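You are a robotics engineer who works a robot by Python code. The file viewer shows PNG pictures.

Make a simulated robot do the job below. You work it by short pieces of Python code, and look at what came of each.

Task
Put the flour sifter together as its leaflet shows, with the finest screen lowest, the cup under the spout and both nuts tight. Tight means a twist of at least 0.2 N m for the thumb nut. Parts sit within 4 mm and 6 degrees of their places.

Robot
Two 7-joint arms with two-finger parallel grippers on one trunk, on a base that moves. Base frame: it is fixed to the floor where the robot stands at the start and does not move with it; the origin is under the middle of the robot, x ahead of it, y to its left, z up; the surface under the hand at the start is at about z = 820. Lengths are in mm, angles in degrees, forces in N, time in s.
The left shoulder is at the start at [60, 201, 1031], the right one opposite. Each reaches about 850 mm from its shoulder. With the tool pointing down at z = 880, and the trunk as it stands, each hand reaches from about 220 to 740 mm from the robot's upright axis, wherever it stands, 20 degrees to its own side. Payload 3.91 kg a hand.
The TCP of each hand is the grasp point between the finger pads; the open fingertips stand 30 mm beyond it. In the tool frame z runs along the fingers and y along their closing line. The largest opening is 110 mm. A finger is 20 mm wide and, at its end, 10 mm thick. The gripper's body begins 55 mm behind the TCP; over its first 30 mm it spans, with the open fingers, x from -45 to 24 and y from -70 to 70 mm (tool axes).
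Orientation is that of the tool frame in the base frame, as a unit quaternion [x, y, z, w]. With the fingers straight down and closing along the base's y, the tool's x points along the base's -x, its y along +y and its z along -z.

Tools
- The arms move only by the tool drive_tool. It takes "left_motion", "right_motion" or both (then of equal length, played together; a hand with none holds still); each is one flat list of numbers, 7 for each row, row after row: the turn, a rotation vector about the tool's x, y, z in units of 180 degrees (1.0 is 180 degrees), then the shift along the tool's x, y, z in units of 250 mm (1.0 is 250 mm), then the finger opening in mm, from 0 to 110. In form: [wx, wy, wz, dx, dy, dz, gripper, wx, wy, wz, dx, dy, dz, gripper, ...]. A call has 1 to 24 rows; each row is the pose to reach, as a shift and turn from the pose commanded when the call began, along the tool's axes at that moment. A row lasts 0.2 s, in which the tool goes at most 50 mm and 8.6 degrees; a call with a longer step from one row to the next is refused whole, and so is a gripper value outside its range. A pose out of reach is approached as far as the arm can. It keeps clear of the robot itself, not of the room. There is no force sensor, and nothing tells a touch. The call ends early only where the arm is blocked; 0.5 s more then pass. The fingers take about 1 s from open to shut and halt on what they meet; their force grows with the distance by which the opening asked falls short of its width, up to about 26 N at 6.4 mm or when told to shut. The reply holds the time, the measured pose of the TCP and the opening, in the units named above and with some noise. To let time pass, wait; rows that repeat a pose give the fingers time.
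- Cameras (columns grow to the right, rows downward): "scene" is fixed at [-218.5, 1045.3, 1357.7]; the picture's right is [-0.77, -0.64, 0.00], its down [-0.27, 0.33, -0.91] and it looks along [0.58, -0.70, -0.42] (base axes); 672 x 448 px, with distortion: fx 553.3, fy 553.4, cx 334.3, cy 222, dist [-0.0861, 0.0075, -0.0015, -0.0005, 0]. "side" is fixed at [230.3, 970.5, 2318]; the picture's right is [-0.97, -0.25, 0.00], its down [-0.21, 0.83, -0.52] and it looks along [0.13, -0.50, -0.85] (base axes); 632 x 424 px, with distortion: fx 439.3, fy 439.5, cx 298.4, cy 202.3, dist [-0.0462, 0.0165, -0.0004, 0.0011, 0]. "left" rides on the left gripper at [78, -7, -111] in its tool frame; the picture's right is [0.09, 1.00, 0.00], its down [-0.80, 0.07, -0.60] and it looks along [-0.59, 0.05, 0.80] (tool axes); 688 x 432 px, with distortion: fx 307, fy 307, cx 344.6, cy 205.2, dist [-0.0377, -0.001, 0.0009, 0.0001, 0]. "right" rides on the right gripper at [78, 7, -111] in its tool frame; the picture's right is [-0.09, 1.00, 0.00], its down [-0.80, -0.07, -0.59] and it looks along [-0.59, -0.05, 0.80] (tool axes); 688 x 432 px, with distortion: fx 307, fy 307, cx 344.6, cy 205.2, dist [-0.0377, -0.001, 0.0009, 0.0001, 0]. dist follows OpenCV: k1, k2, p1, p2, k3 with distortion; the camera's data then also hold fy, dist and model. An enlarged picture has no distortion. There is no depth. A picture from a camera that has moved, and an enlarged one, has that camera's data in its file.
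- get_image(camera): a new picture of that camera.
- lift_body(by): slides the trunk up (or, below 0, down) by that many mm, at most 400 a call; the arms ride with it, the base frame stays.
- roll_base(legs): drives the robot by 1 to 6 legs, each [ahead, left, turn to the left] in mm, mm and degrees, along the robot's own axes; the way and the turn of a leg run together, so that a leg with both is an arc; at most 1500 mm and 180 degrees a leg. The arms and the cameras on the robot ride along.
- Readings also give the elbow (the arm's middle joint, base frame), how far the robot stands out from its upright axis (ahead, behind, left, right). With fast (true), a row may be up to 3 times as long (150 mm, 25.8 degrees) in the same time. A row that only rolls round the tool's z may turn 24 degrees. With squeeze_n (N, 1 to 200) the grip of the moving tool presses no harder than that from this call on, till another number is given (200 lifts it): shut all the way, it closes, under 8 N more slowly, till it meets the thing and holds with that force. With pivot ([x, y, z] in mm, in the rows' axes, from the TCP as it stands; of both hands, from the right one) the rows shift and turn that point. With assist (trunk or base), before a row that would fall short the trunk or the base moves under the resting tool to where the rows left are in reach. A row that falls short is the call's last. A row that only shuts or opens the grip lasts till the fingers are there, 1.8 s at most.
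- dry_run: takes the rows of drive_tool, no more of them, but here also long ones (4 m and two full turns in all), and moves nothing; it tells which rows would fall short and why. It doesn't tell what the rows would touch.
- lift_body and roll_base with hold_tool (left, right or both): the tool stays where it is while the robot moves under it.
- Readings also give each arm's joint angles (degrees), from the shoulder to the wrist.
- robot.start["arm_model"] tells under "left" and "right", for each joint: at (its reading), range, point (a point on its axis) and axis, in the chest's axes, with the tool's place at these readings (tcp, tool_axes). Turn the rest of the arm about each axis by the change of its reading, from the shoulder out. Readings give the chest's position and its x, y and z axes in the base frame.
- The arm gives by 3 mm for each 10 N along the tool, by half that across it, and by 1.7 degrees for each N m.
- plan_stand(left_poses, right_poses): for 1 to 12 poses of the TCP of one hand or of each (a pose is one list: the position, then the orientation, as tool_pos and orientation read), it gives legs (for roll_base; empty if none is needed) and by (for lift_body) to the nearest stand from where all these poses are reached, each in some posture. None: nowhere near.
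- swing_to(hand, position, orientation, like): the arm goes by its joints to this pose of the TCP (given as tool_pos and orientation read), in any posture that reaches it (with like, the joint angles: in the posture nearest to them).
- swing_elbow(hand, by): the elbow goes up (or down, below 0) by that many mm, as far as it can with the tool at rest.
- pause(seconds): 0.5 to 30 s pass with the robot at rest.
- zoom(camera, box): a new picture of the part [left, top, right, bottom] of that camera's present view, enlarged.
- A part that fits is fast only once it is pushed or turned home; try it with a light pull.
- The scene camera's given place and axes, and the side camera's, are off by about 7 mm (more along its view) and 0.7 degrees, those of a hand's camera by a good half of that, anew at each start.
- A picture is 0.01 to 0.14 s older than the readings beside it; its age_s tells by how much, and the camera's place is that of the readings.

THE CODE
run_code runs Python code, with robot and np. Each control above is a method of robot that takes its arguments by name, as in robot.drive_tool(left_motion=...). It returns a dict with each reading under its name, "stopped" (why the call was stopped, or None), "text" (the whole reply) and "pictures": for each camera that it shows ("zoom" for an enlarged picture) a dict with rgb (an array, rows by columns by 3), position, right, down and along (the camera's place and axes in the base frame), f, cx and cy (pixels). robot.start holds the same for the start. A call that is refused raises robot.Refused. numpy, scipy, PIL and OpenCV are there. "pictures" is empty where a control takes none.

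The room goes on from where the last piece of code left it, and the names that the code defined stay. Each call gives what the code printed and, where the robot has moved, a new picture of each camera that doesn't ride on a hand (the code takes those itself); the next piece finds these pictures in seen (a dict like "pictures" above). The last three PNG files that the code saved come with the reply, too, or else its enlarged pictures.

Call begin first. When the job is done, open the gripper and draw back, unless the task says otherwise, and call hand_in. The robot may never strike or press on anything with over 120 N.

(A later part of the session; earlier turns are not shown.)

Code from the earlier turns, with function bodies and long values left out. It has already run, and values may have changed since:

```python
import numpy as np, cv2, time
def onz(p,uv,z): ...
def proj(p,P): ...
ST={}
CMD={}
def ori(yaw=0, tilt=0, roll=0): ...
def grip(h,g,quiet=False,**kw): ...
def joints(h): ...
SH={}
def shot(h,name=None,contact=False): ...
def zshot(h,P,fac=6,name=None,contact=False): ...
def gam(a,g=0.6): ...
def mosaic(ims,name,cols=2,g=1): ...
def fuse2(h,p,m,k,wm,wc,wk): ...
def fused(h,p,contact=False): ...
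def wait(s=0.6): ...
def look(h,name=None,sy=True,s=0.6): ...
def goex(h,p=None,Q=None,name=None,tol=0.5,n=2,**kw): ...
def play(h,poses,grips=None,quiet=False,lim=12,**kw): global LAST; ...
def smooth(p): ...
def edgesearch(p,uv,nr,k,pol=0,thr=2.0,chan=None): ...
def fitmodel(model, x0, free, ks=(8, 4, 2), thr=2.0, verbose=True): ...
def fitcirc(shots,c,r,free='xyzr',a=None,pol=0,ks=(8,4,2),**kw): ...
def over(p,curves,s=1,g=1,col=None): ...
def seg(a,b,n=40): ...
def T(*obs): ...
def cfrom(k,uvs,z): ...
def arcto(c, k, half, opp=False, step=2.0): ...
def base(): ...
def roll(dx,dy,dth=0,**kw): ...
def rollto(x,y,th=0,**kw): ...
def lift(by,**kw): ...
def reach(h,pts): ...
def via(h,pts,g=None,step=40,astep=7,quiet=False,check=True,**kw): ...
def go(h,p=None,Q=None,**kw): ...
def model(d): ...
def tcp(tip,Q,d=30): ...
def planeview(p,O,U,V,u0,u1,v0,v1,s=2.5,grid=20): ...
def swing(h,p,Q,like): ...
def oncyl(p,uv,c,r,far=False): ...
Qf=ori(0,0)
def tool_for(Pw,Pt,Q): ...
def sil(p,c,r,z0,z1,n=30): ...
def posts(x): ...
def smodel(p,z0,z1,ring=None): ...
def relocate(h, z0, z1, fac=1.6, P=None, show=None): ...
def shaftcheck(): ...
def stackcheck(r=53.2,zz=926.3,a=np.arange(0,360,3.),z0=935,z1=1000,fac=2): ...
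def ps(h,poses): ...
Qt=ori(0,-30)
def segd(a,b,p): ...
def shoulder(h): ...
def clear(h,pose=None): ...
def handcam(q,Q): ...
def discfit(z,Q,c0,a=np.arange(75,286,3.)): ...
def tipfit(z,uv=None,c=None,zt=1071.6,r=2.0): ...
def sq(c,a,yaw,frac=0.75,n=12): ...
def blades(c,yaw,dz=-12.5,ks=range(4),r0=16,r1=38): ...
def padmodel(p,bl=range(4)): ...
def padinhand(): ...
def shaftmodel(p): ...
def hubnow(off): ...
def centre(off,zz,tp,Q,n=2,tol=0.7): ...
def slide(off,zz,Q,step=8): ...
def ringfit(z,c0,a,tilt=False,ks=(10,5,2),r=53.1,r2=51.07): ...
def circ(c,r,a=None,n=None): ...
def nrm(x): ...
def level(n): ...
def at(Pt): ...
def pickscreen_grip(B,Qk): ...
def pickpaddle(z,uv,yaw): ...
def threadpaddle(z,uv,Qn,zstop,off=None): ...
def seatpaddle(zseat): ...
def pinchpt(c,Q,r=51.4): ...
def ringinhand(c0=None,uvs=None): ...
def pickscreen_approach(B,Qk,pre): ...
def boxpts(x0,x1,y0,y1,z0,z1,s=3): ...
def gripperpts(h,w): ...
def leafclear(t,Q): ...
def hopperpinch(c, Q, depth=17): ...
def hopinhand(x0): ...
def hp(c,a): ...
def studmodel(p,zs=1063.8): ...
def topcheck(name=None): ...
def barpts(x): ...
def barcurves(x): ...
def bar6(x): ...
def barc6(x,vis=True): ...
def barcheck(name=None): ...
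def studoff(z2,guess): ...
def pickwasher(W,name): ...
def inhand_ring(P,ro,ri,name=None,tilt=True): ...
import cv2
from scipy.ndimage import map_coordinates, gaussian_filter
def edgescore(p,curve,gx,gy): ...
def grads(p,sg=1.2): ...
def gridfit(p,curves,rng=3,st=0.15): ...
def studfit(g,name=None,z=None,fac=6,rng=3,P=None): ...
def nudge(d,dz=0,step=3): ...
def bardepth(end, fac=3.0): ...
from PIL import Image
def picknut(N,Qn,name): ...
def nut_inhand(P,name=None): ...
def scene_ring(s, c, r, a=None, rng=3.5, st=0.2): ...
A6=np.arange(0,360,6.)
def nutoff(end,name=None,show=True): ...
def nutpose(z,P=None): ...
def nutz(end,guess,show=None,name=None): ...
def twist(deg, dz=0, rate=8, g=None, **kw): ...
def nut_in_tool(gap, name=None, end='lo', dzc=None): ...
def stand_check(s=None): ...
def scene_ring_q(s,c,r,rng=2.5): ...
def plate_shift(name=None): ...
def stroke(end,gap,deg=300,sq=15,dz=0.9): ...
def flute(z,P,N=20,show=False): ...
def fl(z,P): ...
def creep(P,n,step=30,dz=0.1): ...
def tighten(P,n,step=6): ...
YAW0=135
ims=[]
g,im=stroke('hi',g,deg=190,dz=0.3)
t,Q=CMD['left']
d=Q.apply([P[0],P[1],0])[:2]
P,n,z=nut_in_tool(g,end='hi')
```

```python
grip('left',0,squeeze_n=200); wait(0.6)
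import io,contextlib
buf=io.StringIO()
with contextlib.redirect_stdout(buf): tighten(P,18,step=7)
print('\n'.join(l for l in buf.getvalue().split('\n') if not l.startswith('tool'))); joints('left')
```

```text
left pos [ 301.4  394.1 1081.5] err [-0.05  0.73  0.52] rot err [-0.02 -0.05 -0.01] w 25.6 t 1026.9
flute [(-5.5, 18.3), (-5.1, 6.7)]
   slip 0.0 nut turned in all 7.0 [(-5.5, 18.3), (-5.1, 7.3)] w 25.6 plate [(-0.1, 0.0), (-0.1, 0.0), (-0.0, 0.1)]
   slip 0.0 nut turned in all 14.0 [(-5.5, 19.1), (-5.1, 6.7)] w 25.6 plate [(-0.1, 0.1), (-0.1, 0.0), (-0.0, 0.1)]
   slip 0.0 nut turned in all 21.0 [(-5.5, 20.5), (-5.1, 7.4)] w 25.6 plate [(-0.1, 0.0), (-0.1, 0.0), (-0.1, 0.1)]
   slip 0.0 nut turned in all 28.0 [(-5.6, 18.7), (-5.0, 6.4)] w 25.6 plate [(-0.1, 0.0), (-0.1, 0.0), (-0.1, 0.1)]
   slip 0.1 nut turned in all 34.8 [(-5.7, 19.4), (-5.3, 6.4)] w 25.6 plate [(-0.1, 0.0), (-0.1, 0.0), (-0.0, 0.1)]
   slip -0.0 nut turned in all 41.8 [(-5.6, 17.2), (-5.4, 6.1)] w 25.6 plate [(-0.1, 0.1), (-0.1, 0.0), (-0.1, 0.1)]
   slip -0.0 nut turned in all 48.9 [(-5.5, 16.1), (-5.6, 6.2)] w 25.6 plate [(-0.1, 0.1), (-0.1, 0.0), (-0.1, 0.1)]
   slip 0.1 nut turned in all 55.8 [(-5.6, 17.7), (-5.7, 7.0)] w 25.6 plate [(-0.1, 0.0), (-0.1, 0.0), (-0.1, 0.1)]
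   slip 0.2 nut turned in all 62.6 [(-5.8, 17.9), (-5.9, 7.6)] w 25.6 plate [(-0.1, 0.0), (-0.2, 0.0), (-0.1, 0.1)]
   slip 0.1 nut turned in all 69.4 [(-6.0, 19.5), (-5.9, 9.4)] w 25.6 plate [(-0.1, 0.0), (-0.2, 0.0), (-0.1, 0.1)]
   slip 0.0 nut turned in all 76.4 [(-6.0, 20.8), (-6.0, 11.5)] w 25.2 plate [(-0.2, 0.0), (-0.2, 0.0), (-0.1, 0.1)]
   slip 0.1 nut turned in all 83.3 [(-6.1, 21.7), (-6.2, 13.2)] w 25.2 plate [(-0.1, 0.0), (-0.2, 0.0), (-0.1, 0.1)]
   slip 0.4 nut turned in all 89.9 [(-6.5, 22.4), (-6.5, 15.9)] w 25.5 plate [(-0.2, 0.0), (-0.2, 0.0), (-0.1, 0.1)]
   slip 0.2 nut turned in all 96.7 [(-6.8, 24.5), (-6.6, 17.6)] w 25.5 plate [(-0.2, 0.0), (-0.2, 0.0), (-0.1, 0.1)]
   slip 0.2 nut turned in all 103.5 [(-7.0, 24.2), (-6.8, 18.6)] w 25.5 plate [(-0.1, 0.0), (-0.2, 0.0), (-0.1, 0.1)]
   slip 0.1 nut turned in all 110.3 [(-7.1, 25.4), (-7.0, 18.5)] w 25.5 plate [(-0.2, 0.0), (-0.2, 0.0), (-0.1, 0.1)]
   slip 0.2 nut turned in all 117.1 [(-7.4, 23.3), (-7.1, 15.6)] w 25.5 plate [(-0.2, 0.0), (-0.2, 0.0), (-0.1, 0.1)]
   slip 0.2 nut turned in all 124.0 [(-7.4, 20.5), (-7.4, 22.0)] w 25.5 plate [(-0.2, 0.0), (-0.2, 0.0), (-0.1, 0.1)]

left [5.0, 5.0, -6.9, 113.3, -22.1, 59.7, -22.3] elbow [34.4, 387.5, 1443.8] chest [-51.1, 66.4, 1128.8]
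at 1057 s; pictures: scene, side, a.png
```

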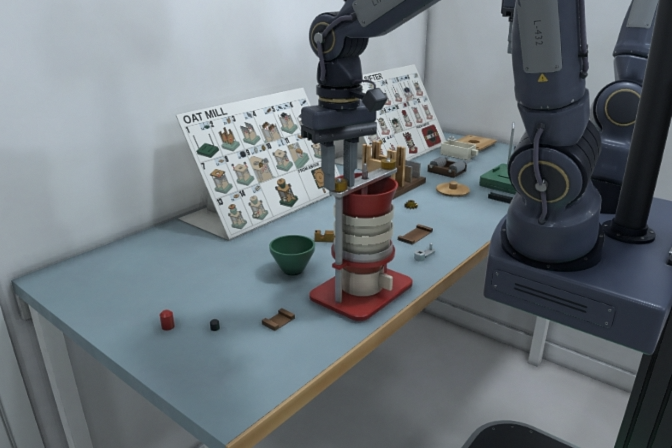

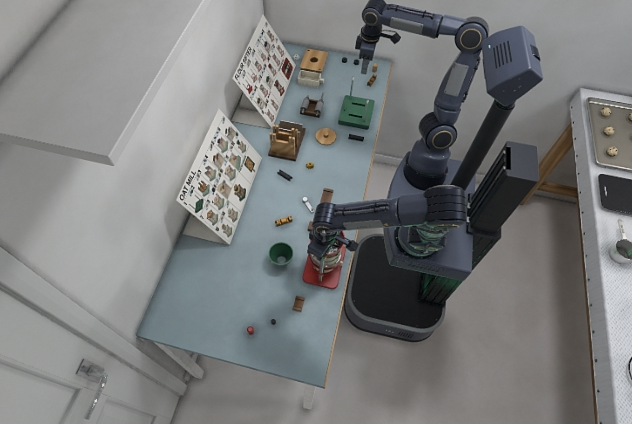

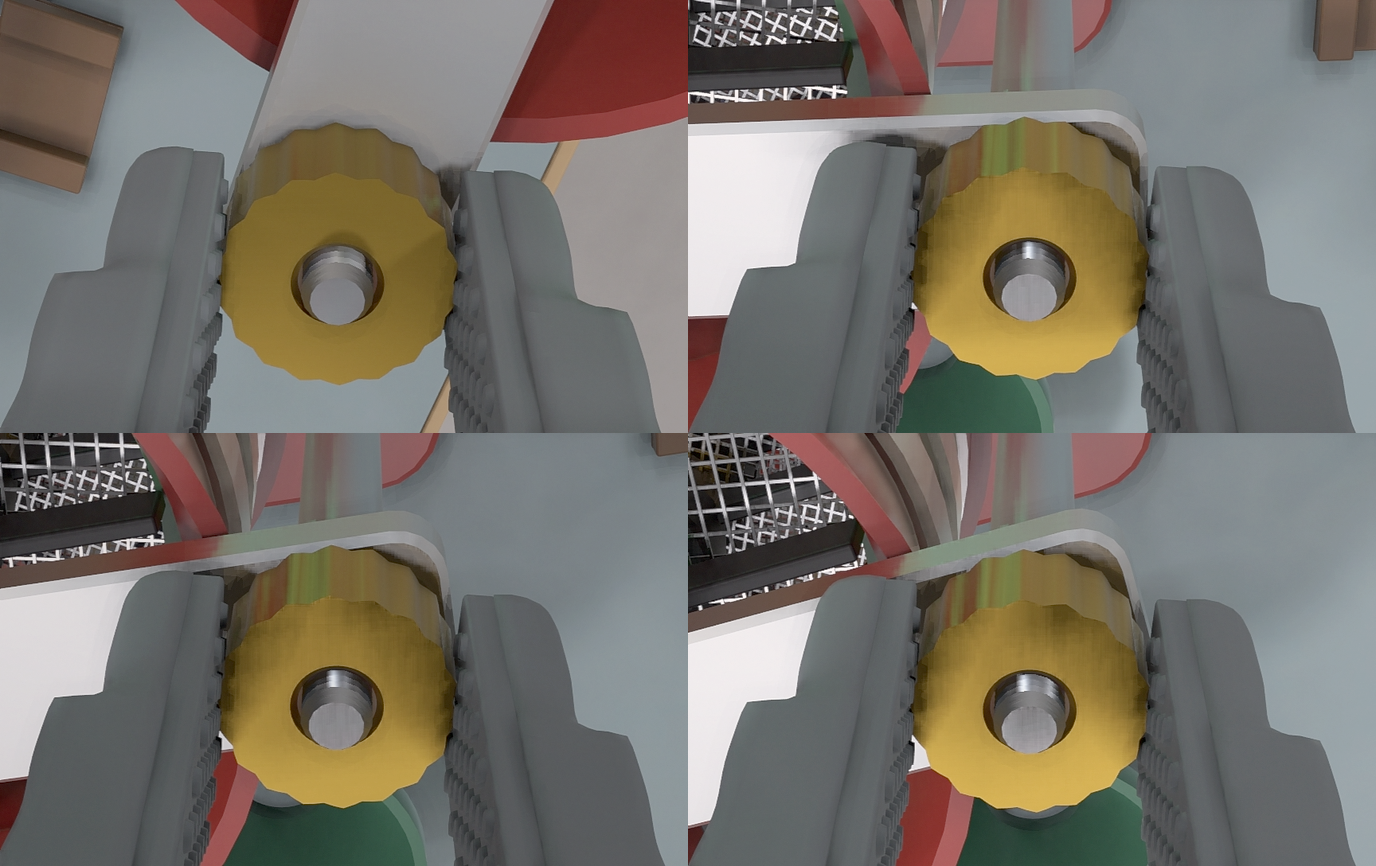

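```python
buf=io.StringIO()
with contextlib.redirect_stdout(buf): tighten(P,18,step=7)
print('\n'.join(l for l in buf.getvalue().split('\n') if not l.startswith('tool'))); joints('left')
```

```text
flute [(-7.4, 20.3), (-7.4, 21.6)]
   slip 0.1 nut turned in all 6.9 [(-7.6, 19.3), (-7.5, 19.6)] w 25.5 plate [(-0.2, 0.0), (-0.2, 0.0), (-0.1, 0.1)]
   slip 5.0 nut turned in all 8.8 [(8.6, 8.5), (7.3, 62.9)] w 26.0 plate [(-0.2, 0.0), (-0.3, 0.0), (-0.1, 0.1)]
   slip 6.9 nut turned in all 8.9 [(0.8, 11.9), (0.6, 47.6)] w 26.1 plate [(-0.2, 0.0), (-0.3, 0.0), (-0.1, 0.1)]
   slip 7.2 nut turned in all 8.7 [(-6.9, 12.5), (-6.5, 51.8)] w 25.7 plate [(-0.2, 0.0), (-0.2, 0.0), (-0.1, 0.1)]
   slip 7.2 nut turned in all 8.5 [(6.1, 9.4), (6.3, 65.5)] w 25.5 plate [(-0.2, 0.0), (-0.2, 0.0), (-0.1, 0.1)]
   slip 6.6 nut turned in all 8.9 [(-0.8, 11.9), (-0.2, 36.8)] w 25.9 plate [(-0.2, 0.0), (-0.3, 0.0), (-0.1, 0.1)]
   slip 7.2 nut turned in all 8.7 [(-8.1, 14.3), (-7.3, 35.0)] w 26.2 plate [(-0.2, 0.0), (-0.3, 0.0), (-0.1, 0.1)]
   slip 7.2 nut turned in all 8.6 [(4.8, 13.1), (5.5, 38.0)] w 26.0 plate [(-0.2, 0.0), (-0.3, 0.0), (-0.1, 0.1)]
   slip 7.1 nut turned in all 8.5 [(-2.4, 9.5), (-1.6, 59.1)] w 25.4 plate [(-0.2, 0.0), (-0.3, 0.0), (-0.1, 0.1)]
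   slip 6.7 nut turned in all 8.8 [(-9.0, 11.6), (-8.3, 53.5)] w 25.4 plate [(-0.2, 0.0), (-0.3, 0.0), (-0.1, 0.1)]
   slip 7.0 nut turned in all 8.7 [(4.0, 11.3), (4.6, 10.3)] w 25.8 plate [(-0.2, 0.0), (-0.3, 0.0), (-0.1, 0.2)]
   slip 6.5 nut turned in all 9.2 [(-2.5, 8.0), (-1.9, 2.2)] w 26.0 plate [(-0.2, 0.0), (-0.3, 0.0), (-0.1, 0.1)]
   slip 7.8 nut turned in all 8.5 [(9.8, 12.5), (-9.7, 35.3)] w 25.5 plate [(-0.2, 0.0), (-0.3, 0.0), (-0.1, 0.2)]
   slip 6.4 nut turned in all 9.1 [(3.3, 11.0), (4.0, 22.3)] w 25.8 plate [(-0.2, 0.0), (-0.3, 0.0), (-0.1, 0.1)]
   slip 7.1 nut turned in all 9.0 [(-4.0, 11.5), (-2.8, 7.1)] w 26.1 plate [(-0.2, -0.0), (-0.4, -0.0), (-0.1, 0.1)]
   slip 6.9 nut turned in all 9.1 [(9.3, 11.6), (9.8, 3.8)] w 26.1 plate [(-0.2, -0.0), (-0.4, 0.0), (-0.1, 0.2)]
   slip 7.3 nut turned in all 8.8 [(2.1, 11.9), (2.3, 8.8)] w 25.9 plate [(-0.2, -0.0), (-0.4, -0.0), (-0.1, 0.2)]
   slip 7.2 nut turned in all 8.5 [(-5.2, 12.6), (-4.9, 18.4)] w 25.6 plate [(-0.2, -0.0), (-0.4, -0.0), (-0.1, 0.2)]

left [11.0, 4.6, -0.8, 113.5, -22.4, 59.5, -148.1] elbow [34.8, 392.0, 1443.1] chest [-50.7, 66.4, 1128.8]
at 1087 s; pictures: scene, side, a.png
```

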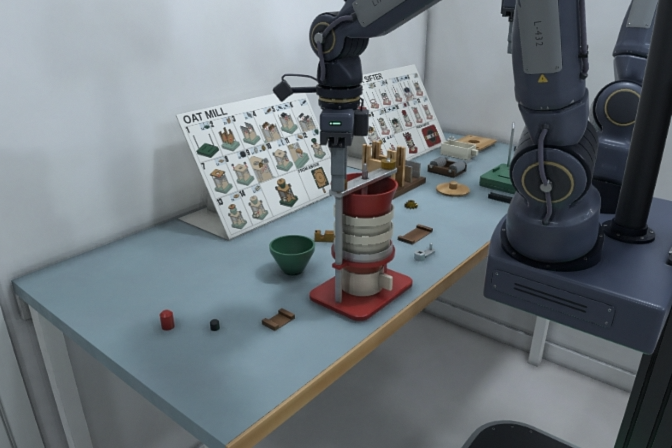

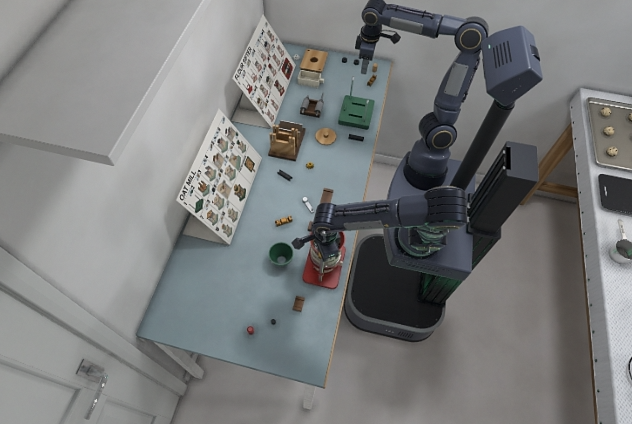

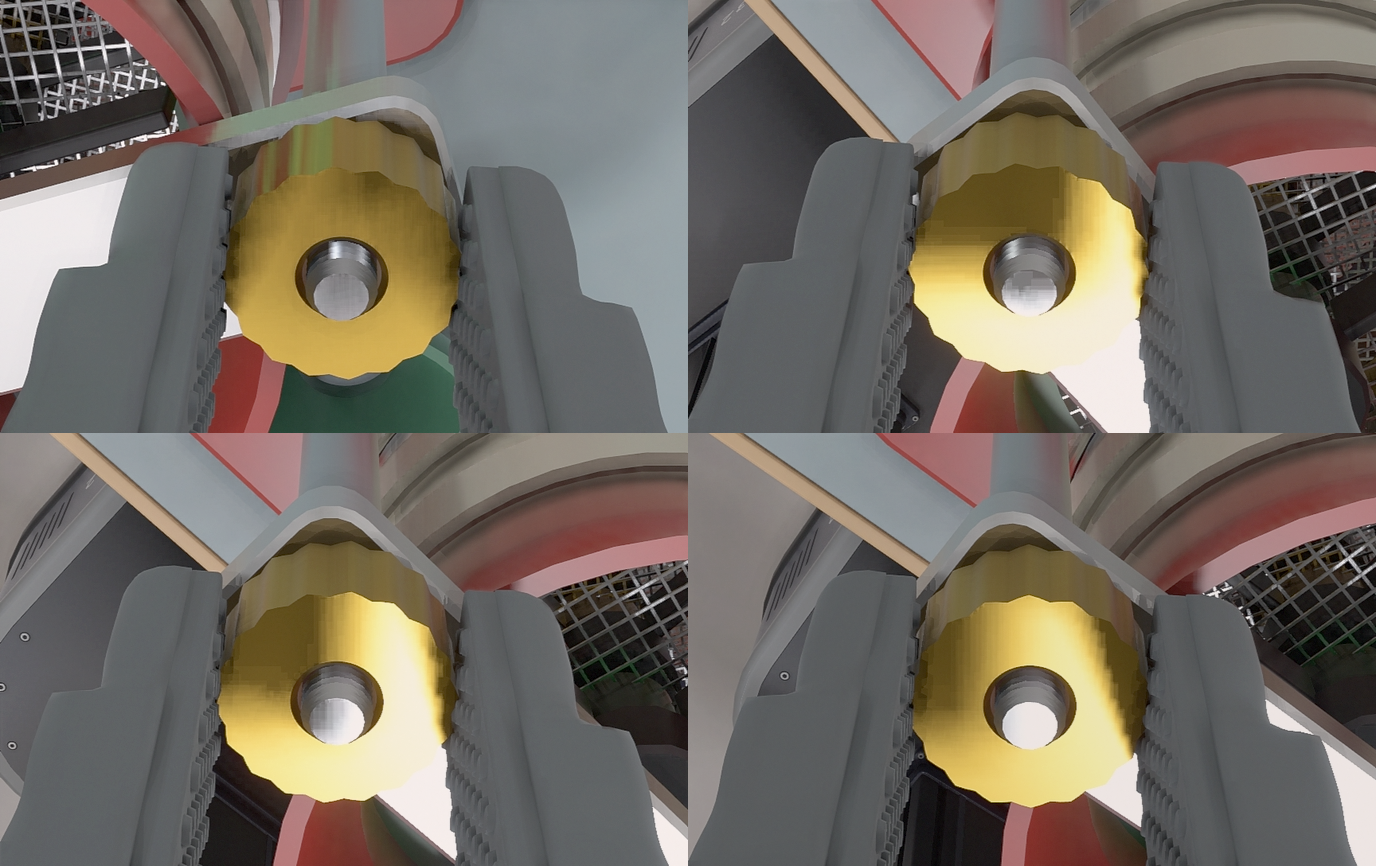

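```python
def camrot(a,b,box):
    # rotation about the tool axis between two hand pictures, from the bar and stand (box in pixels), by projecting both to the bar's plane in the tool frame
    def top(p):
        t,Q=p['tool']; xs=np.arange(14,95,0.25); ys=np.arange(-90,90,0.25); X,Y=np.meshgrid(xs,ys,indexing='ij')
        P=t+Q.apply(np.c_[X.ravel(),Y.ravel(),np.full(X.size,34.)]); uv=np.array(proj(p,P))[:,:2]
        return map_coordinates(p['rgb'].astype(np.float32).mean(2),[uv[:,1],uv[:,0]],order=1).reshape(X.shape).astype(np.float32)
    A,B=top(a),top(b); W=np.eye(2,3,dtype=np.float32)
    m=((A>0)&(B>0)).astype(np.uint8); m=cv2.erode(m,np.ones((15,15),np.uint8))
    cc,W=cv2.findTransformECC(A,B,W,cv2.MOTION_EUCLIDEAN,(3,100,1e-6),m,5)
    return np.degrees(np.arctan2(W[1,0],W[0,0])),W[:,2]/4,cc
def j7(n=4):
    v=[]
    for i in range(n): wait(0.5); v.append(ST['left_joint angles'][6])
    return np.mean(v)
a=shot('left'); ja=j7()
grip('left',40); wait(0.6); b=shot('left'); jb=j7()
print('J7',ja,jb,'picture',camrot(a,b,None))
mosaic([over(a,[],1),over(b,[],1)],'a.png')
```

```text
left pos [ 301.7  394.6 1079.4] err [-1.26 -0.77 -1.31] rot err [-0.06  0.09 -0.13] w 40.5 t 1090.0
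J7 -148.1 -148.1 picture (np.float32(0.048037976), array([ 0.32, -0.02], dtype=float32), 0.9963607393445447)
at 1093 s; pictures: scene, side, a.png
```

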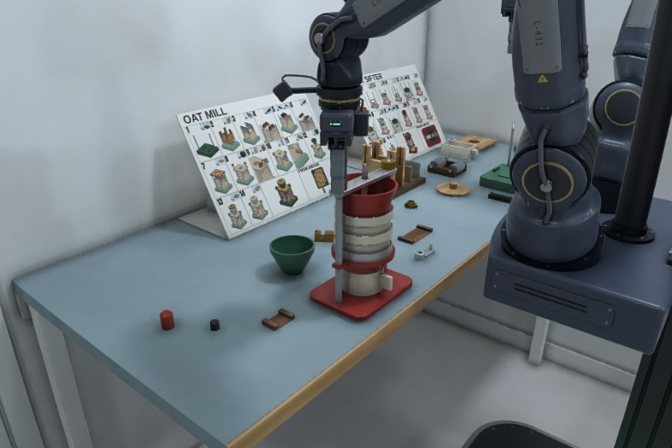

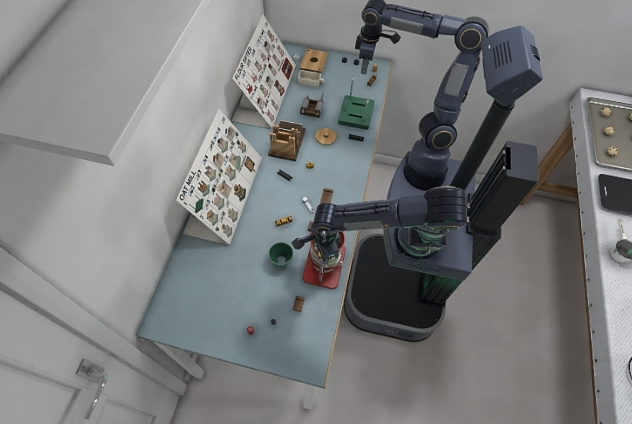

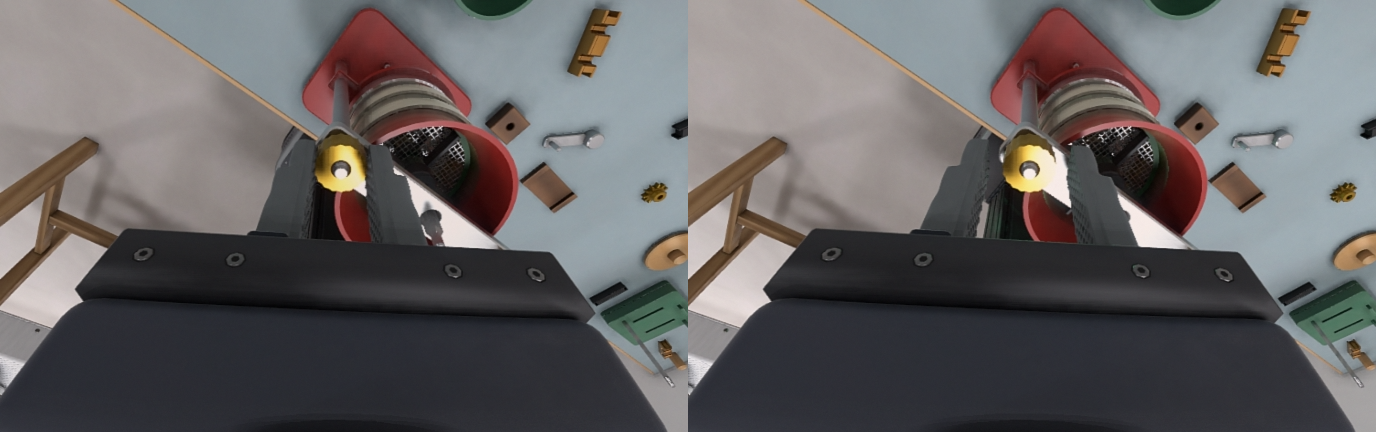

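```python
import re
y=[float(m) for m in re.findall(r'yaw (-?[\d.]+)',buf.getvalue())]
t,Q=CMD['left']; look('left'); t,Q=CMD['left']; ex=Q.apply([-1,0,0]); yfree=np.degrees(np.arctan2(ex[1],ex[0])); print('free yaw now',yfree)
cmd=-21-7*np.arange(1,19); print('commanded end',cmd[-1]); print(np.round(np.array(y)-cmd,1))
```

```text
free yaw now -146.74151783976095
commanded end -147
[0.5 0.8 0.6 0.2 0.4 0.8 0.6 0.3 0.3 0.6 0.5 0.4 0.3 0.8 0.4 0.4 0.4 0.4]
at 1093 s; pictures: scene, side
```

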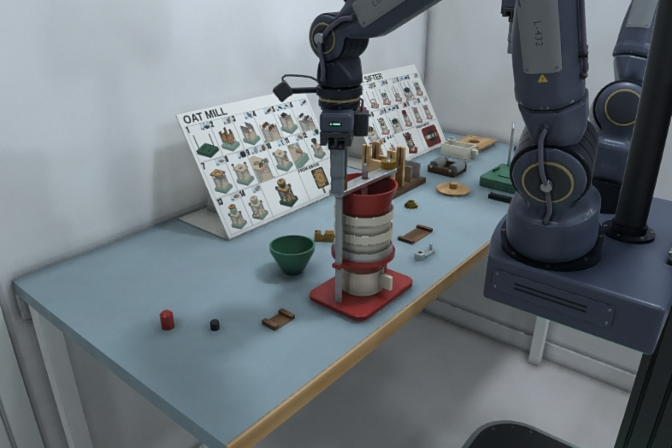

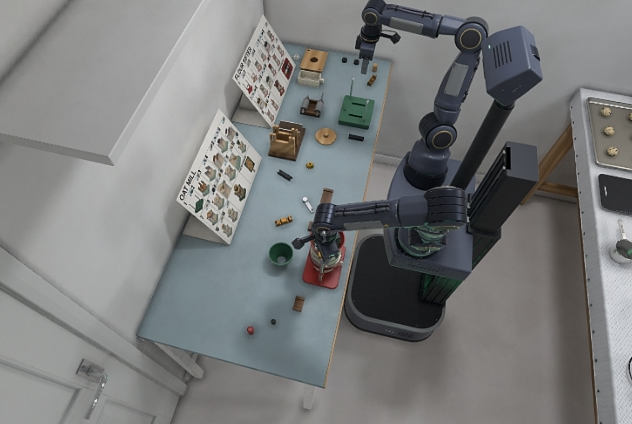

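```python
def yawnow():
    t,Q=CMD['left']; ex=Q.apply([-1,0,0]); return np.degrees(np.arctan2(ex[1],ex[0]))
twist(-147,0,rate=20); g,im=nutz('hi',-16.1)
t,Q=CMD['left']; go('left',t+[0,0,45],Q,step=15); look('left')
YAW0=110; Qs=ori(YAW0,0); DZC=2.0
via('left',[([301.9,254,1127],Qs),([301.9,254,1100],Qs)],g=40,step=25); look('left')
P,n,z=nut_in_tool(-16.1,end='lo')
t,Q=CMD['left']; go('left',[n[0],n[1],1081.5],Qs,step=5); look('left')
P,n,z=nut_in_tool(-16.1,end='lo')
t,Q=CMD['left']; d=Q.apply([P[0],P[1],0])[:2]
if np.linalg.norm(d)>0.6 or abs(P[2]-19.7)>1: go('left',t+[0.8*d[0],0.8*d[1],np.clip(19.7-P[2],-1.5,1.5)],Qs,step=2,quiet=True); look('left'); P,n,z=nut_in_tool(-16.1,end='lo')
g1,im2=nutz('lo',-16.1)
mosaic([im,im2,over(z,[circ(n[:3],5.17),circ(n[:3],13.1)],1,0.7)],'a.png')
```

```text
tool [ 302.42  395.3  1080.38] yaw 0.2 left [4.3, 4.8, -7.7, 113.4, -22.0, 59.4, -1.6] elbow [30.6, 386.3, 1446.4] chest [-50.7, 66.4, 1128.8]
gap -19.0 lateral 1.6 score 1.23 tool z 1080.4
left pos [ 303.4  393.2 1126.4] err [ 0.98 -2.1   1.02] rot err [ 0.06 -0.13 -0.06] w 40.5 t 1097.1
left pos [ 304.3  254.7 1100.4] err [2.4 0.7 0.4] rot err [ 0.22 -0.29  0.11] w 40.5 t 1101.6
grid d -0.6 -1.2 score 1.90 next 1.18
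fit [ 302.81  253.37 1061.7     5.17] inl 99 / 120 med 0.31
nut in tool [ 0.82  1.24 38.72]
left pos [ 301.9  253.3 1083.6] err [-0.91 -0.07  2.1 ] rot err [-0.12  0.23 -0.05] w 40.5 t 1103.4
grid d -0.2 0.0 score 1.86 next 1.12
fit [ 301.64  253.09 1061.7     5.17] inl 104 / 120 med 0.18
nut in tool [-0.08  0.12 21.13]
grid d 0.2 -0.2 score 1.84 next 1.19
fit [ 301.45  253.47 1061.7     5.17] inl 105 / 120 med 0.29
nut in tool [ 0.16 -0.18 18.95]
gap -16.2 lateral -0.0 score 1.58 tool z 1080.6
at 1105 s; pictures: scene, side, a.png
```

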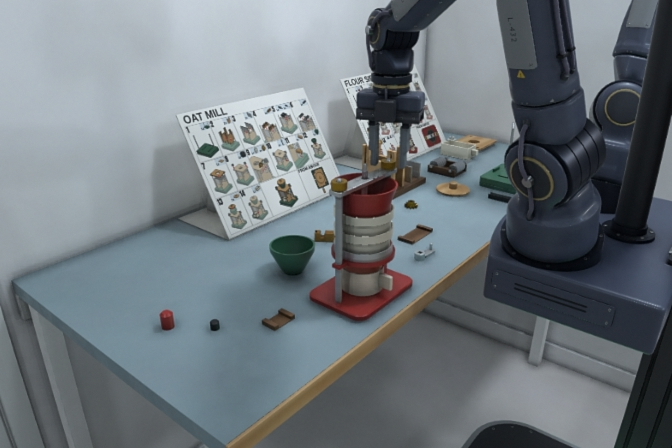

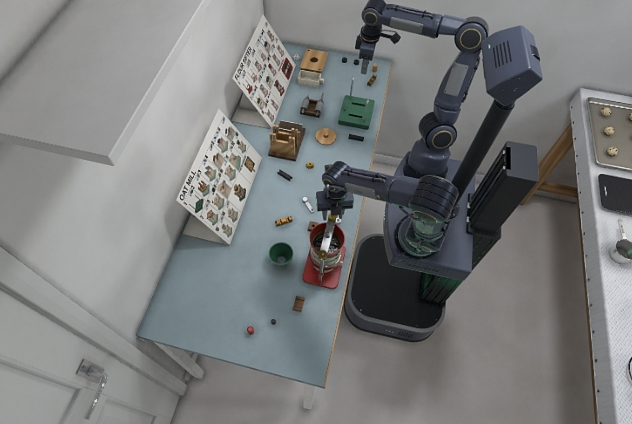

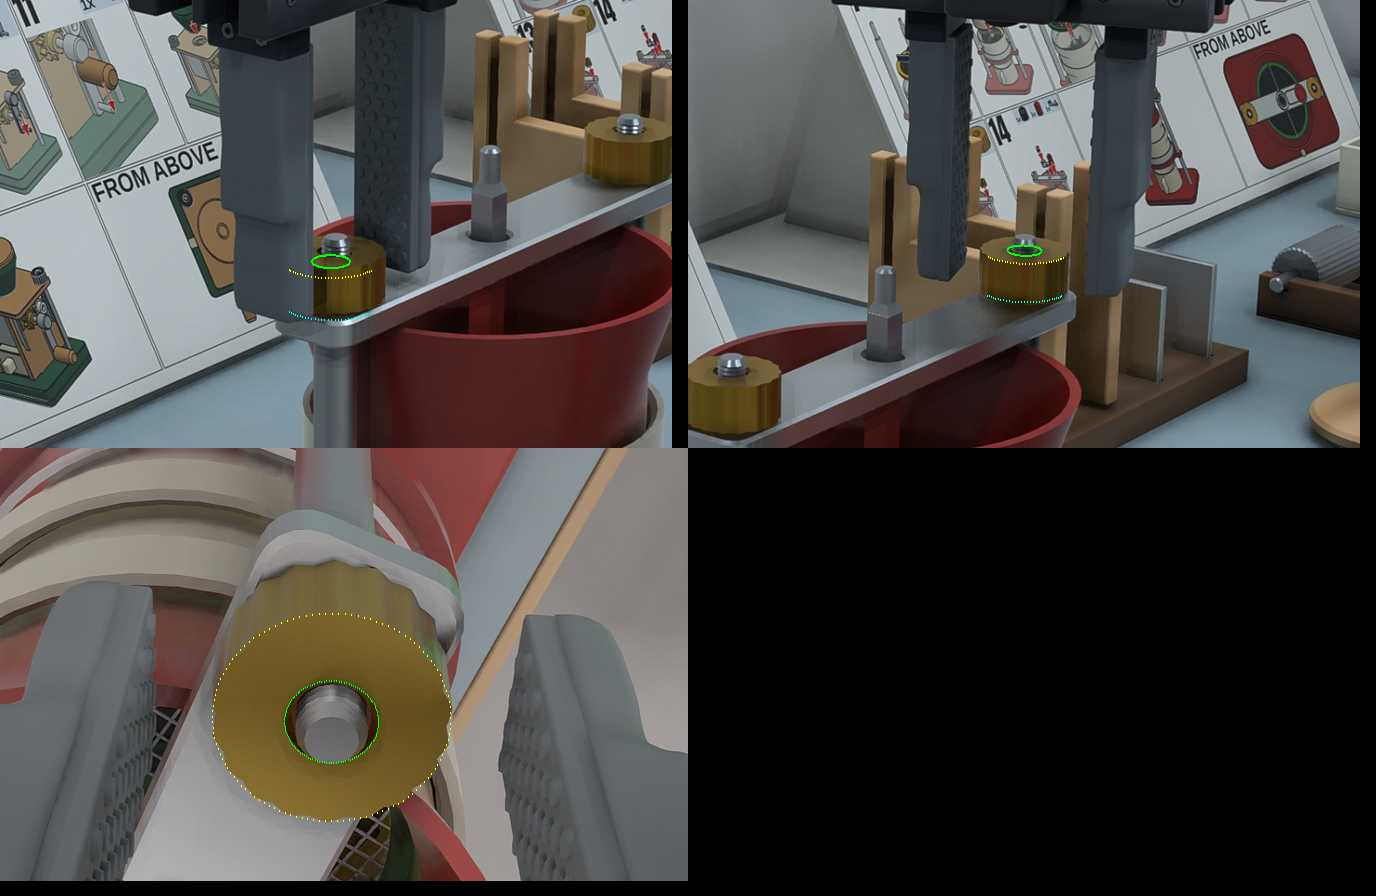

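```python
def lagtest(P,n,step=3):
    log=[]; cmd=0
    with contextlib.redirect_stdout(io.StringIO()):
        twist(step,0,rate=1.5); y0=yawnow(); base_=[]
        for i in range(3): twist(step,0,rate=1.5); cmd+=step; base_.append((yawnow()-y0+cmd+180)%360-180)
        grip('left',0,squeeze_n=200); wait(0.8); f0=fl(zshot('left',at([4,0,25]),4.5),P); tot=0
        for i in range(n):
            twist(step,0,rate=1.5); cmd+=step; f=fl(zshot('left',at([4,0,25]),4.5),P)
            slip=np.average([-((a[0]-b[0]+10+step/2)%20-10-step/2) for a,b in zip(f,f0)],weights=[a[1] for a in f]); f0=f; tot+=step-slip
            log.append(((yawnow()-y0+cmd+180)%360-180,tot,ST['left_width']))
        ps=plate_shift(); grip('left',40); wait(0.5)
        for i in range(3): twist(step,0,rate=1.5); cmd+=step; base_.append((yawnow()-y0+cmd+180)%360-180)
    log=np.array(log); print('free',np.round(base_,2)); print('lag ',np.round(log[:,0]-np.mean(base_),2)); print('nut ',np.round(log[:,1],1)); print('w',log[:,2]); print(ps)
lagtest(P,26)
```

```text
free [-0.03  0.08  0.38  0.03  0.06  0.07]
lag  [0.35 0.19 0.26 0.06 0.22 0.29 0.11 0.09 0.16 0.28 0.29 0.18 0.13 0.26 0.32 0.12 0.36 0.46 0.12 0.3  0.57 0.64 0.26 0.3  0.25 0.23]
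nut  [ 2.1  4.7 10.5 12.8 16.  16.1 17.1 15.6 16.8 16.7 17.4 17.9 18.7 18.8 17.6 18.6 19.8 20.7 21.1 22.2 22.9 25.9 23.6 23.6 23.7 23.6]
w [25.8 25.8 25.8 25.8 25.8 25.8 25.8 25.8 25.8 25.8 25.8 25.8 25.8 25.8 25.8 25.6 25.6 25.2 25.6 25.6 25.6 25.3 25.8 25.9 25.8 25.8]
[(-0.3, -0.0, 1.0), (-0.5, -0.0, 1.0), (-0.1, 0.1, 1.0)]
at 1150 s; pictures: scene, side, 2191_zoom.png, 2195_zoom.png, 2196_zoom.png
```

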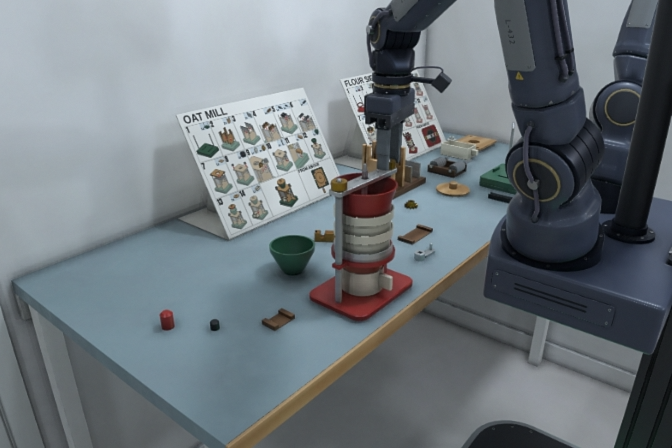

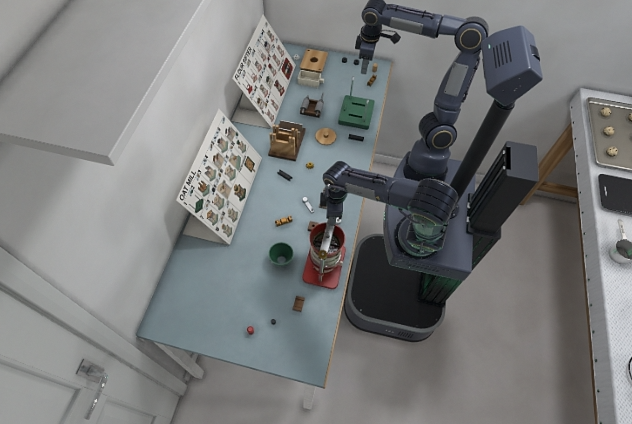

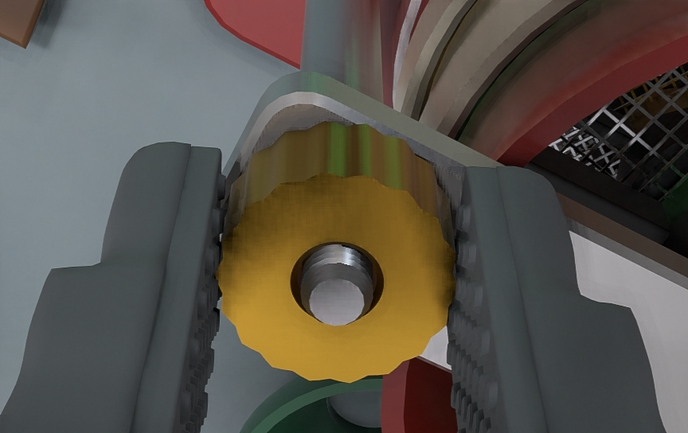

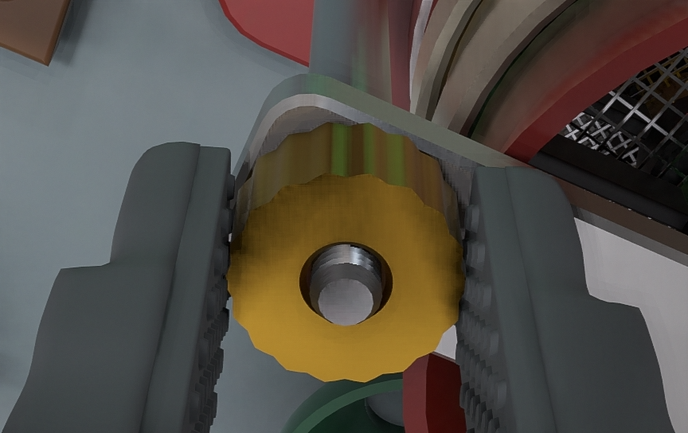

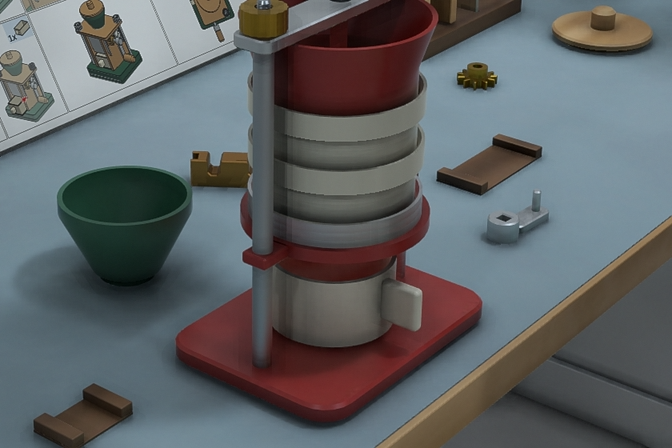

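```python
def rimstrip(z,P):
    t,Q=z['tool']; n=fitcirc_q(z,t+Q.apply(P)); Pc=Q.inv().apply(n-t)
    a=np.arange(110,250,0.25); rs=np.arange(11.6,14.6,0.1); A,R=np.meshgrid(a,rs)
    Pt=np.c_[Pc[0]+R.ravel()*np.cos(np.radians(A.ravel())),Pc[1]+R.ravel()*np.sin(np.radians(A.ravel())),np.full(A.size,Pc[2])]
    uv=np.array(proj(z,t+Q.apply(Pt)))[:,:2]
    im=np.stack([map_coordinates(z['rgb'][...,k].astype(float),[uv[:,1],uv[:,0]],order=1).reshape(A.shape) for k in range(3)],-1)
    # edge radius per angle: strongest colour step
    G=np.linalg.norm(np.gradient(gaussian_filter(im,(1.2,2,0)),axis=0),axis=2); G=G**2; G[:5]=0; G[-7:]=0
    re=(G*rs[:,None]).sum(0)/(G.sum(0)+1e-9); m=(a>125)&(a<235); v=re[m]-np.polyval(np.polyfit(a[m]-180,re[m],2),a[m]-180)
    c=(v*np.hanning(m.sum())*np.exp(1j*np.radians(a[m])*18)).sum()/np.hanning(m.sum()).sum()*2
    return im.clip(0,255).astype(np.uint8),np.degrees(np.angle(c))/18,abs(c),Pc
def fitcirc_q(z,c):
    with contextlib.redirect_stdout(io.StringIO()):
        c=np.array(c)+gridfit(z,[circ(c,5.17,A6),circ(c,13.0,A6)],0.9,0.15)
    return c
def lagtest(P,n,step=4,rate=2):
    log=[]; cmd=0; strips=[]
    with contextlib.redirect_stdout(io.StringIO()):
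        twist(step,0,rate=rate); y0=yawnow(); base_=[0]
        for i in range(2): twist(step,0,rate=rate); cmd+=step; base_.append((yawnow()-y0+cmd+180)%360-180)
        grip('left',0,squeeze_n=200); wait(0.8); im,f0,am,Pc=rimstrip(zshot('left',at([4,0,25]),4.5),P); tot=0; strips.append(im)
        for i in range(n):
            twist(step,0,rate=rate); cmd+=step; im,f,am,Pc=rimstrip(zshot('left',at([4,0,25]),4.5),P); strips.append(im)
            slip=-((f-f0+10+step/2)%20-10-step/2); f0=f; tot+=step-slip
            log.append(((yawnow()-y0+cmd+180)%360-180,tot,ST['left_width'],am))
        ps=plate_shift(); grip('left',40); wait(0.5)
        for i in range(3): twist(step,0,rate=rate); cmd+=step; base_.append((yawnow()-y0+cmd+180)%360-180)
    log=np.array(log); print('free',np.round(base_,2)); print('lag ',np.round(log[:,0]-np.mean(base_),2)); print('nut ',np.round(log[:,1],1)); print('w',log[:,2]); print('amp',np.round(log[:,3],2)); print(ps)
    S=np.concatenate(strips,0); Image.fromarray(S).resize((S.shape[1]*2,int(S.shape[0]*1.4))).save('a.png')
    return log
joints('left')
L1=lagtest(P,24)
```

```text
left [-4.4, 9.6, 10.3, 118.4, -24.7, 59.5, 39.0] elbow [62.0, 380.5, 1445.5] chest [-50.6, 68.5, 1129.6]
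free [ 0.   -0.12  0.05  0.06 -0.01 -0.01]
lag  [ 0.43  0.17 -0.03 -0.03  0.5   0.59  0.45  0.38  0.52  0.12  0.31  0.42  0.83  0.68  0.69  0.51  0.16  0.16  0.01  0.46  0.68  0.72  0.58  0.33]
nut  [  0.9   0.8  -0.    0.4   0.9   0.8   1.1   1.2   1.    0.7   0.2   1.3   1.1   1.6   1.1   1.2   0.3  -0.9  -1.5  -4.1  -6.7 -10.3  -6.6  -6.7]
w [26.2 26.2 26.  25.5 25.3 25.7 25.8 25.9 26.  26.  25.7 25.7 25.5 25.8 25.9 26.  25.9 25.9 25.7 25.8 25.4 25.8 26.1 25.9]
amp [0.27 0.27 0.26 0.26 0.26 0.26 0.26 0.26 0.26 0.26 0.26 0.26 0.26 0.25 0.26 0.26 0.26 0.21 0.23 0.12 0.08 0.16 0.09 0.09]
[(-0.2, -0.1, 1.0), (-0.5, 0.0, 1.0), (-0.1, 0.2, 1.0)]
at 1191 s; pictures: scene, side, a.png
```

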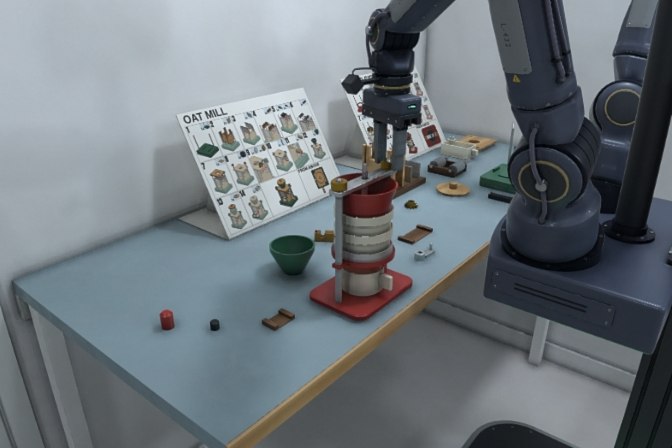

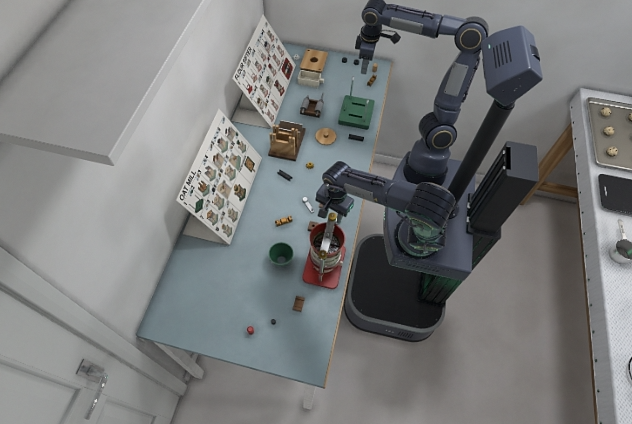

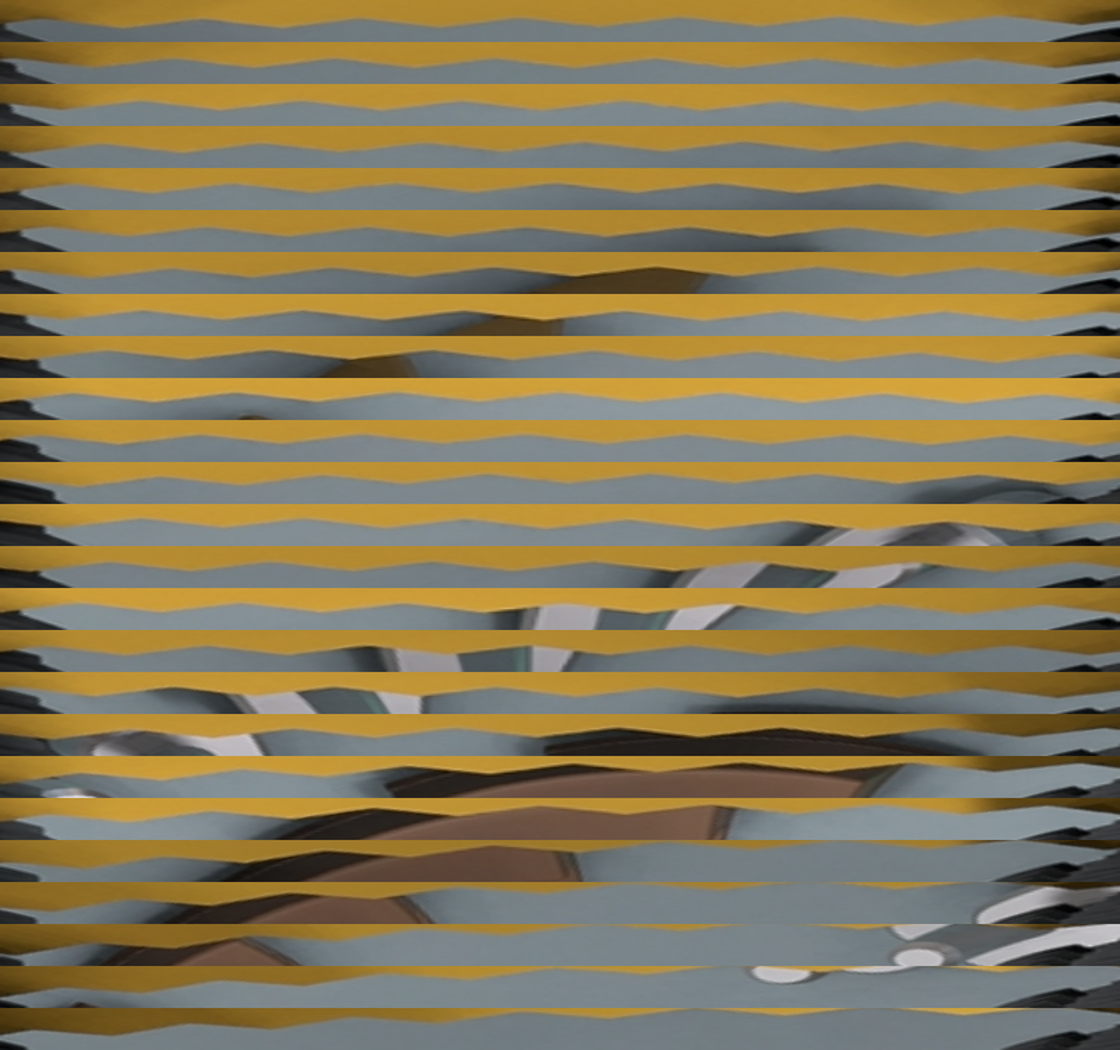

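```python
t,Q=CMD['left']; look('left'); t,Q=CMD['left']; go('left',t+[0,0,50],Q,step=15); look('left')
via('left',[([305,290,1135],Qf),([325,323.5,1135],Qt)],g=40,step=25); look('left'); joints('left')
z=zshot('left',[302,323.5,1050],6,'sh1'); z2=zshot('left',[302,323.5,1040],2.2,'sh2'); s=zshot('scene',[302,323.5,1055],6,'sh1s')
mosaic([over(z,[],1),over(z2,[],1),over(s,[],1)],'a.png')
```

```text
left pos [ 301.6  253.3 1131.6] err [-0.1  -0.3   1.29] rot err [-0.1  -0.13  0.03] w 39.7 t 1192.7
left pos [ 324.1  322.4 1133.9] err [-0.9 -1.1 -1.1] rot err [ 0.08  0.02 -0.14] w 39.7 t 1198.0
left [7.2, 23.4, 12.9, 89.8, -19.8, 100.3, 13.2] elbow [137.9, 394.5, 1416.1] chest [-50.6, 67.2, 1128.9]
at 1199 s; pictures: scene, side, a.png
```

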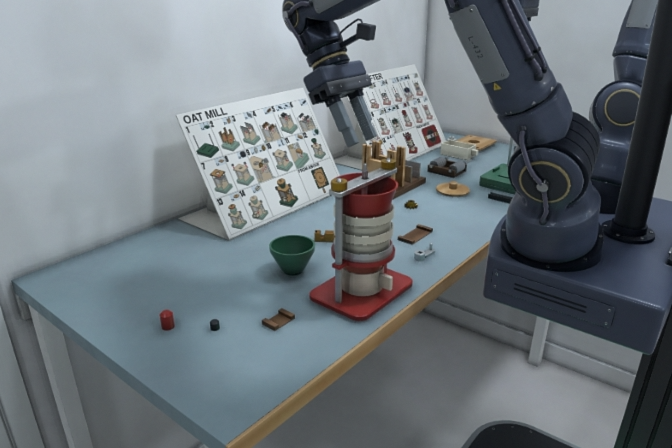

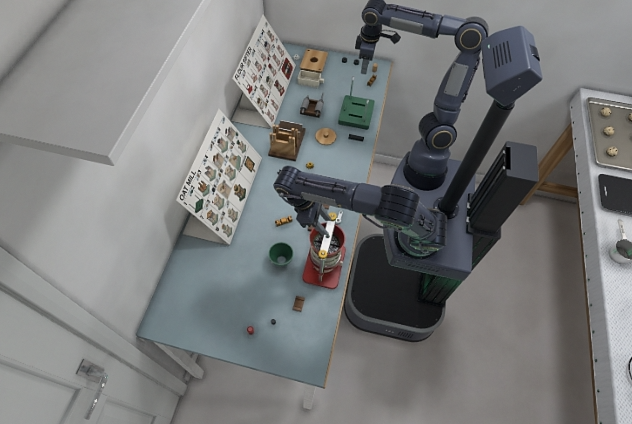

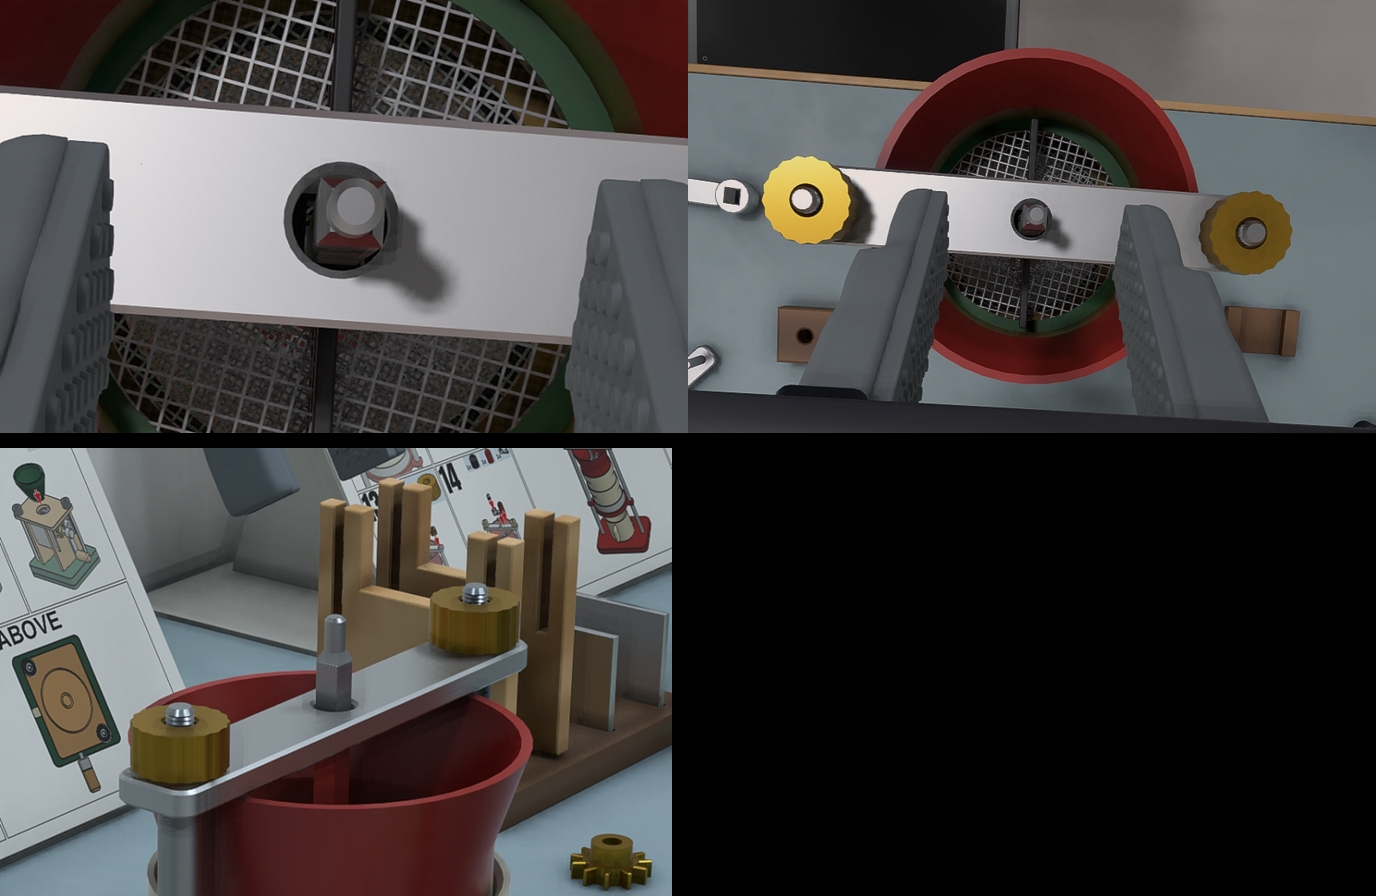

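```python
z=SH['sh1']
tp=fitcirc([z],onz(z,(355,204),1073),2,'xyr',ks=(6,3,2))
xq=fitmodel(lambda x:[(z,k,0) for k in sq([x[0],x[1],1057],x[2],x[3])],[tp[0],tp[1],3.85,0],[0,1,2,3],ks=(4,3,2))
xb=fitmodel(lambda x:[(z,k,0) for k in [barc6(x,False)[i] for i in (0,2,3,5,6)]],[tp[0],tp[1]-1,1047.5,0,0,0],[0,1,2,3],ks=(10,5,2))
mosaic([over(z,sq([xq[0],xq[1],1057],xq[2],xq[3])+[circ(tp[:3],tp[3])]+barc6(xb,False),2)],'a.png',cols=1)
print(list(SH.keys())[:90])
```

```text
fit [ 301.37  324.87 1073.      1.99] inl 120 / 120 med 0.05
fit [301.39 324.8    3.98   0.11] inl 37 / 48 med 0.40
fit [ 301.6   324.11 1046.4    -0.26    0.      0.  ] inl 174 / 280 med 0.33
['s1', 's2', 's2z', 's3', 'l1', 'l1z', 'l2', 'l2z', 'l3', 'l3z', 'l4', 'l4z', 'l5', 'l5z', 'v1', 'v1z', 'v2', 'v2z', 'v3', 'v3z', 'sc1', 'sd1', 'w1', 'w1z', 'w2', 'w2z', 'w3', 'w3z', 'w4', 'w4z', 'w4f', 'c1', 'c1z', 'c2', 'c2z', 'c3', 'c3z', 'c4z', 'c5', 'c5s', 'c6', 'c6s', 'c6d', 'c7', 'c7z', 'f1', 'f1z', 'f2', 'f2z', 'f3z', 'f4z', 'f5z', 'f6', 'f6z', 'f7', 'sh1', 'sh1z', 'sh1b', 'sh1s', 'sh1t', 'sh2', 'sh2s', 'sh2z', 'sh3', 'sh3t', 'sh3s', 'b1', 'b1z', 'b2', 'b2z', 'b2h', 'b2s', 'b3z', 'b4z', 'b4s', 'b5z', 'b6z', 'p1', 'p1z', 'p1s', 'p2z', 'p3z', 'p5s', 'p5', 'r1z', 'r1s', 'y1', 'y1z', 'y2', 'y2z']
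at 1199 s; pictures: a.png
```

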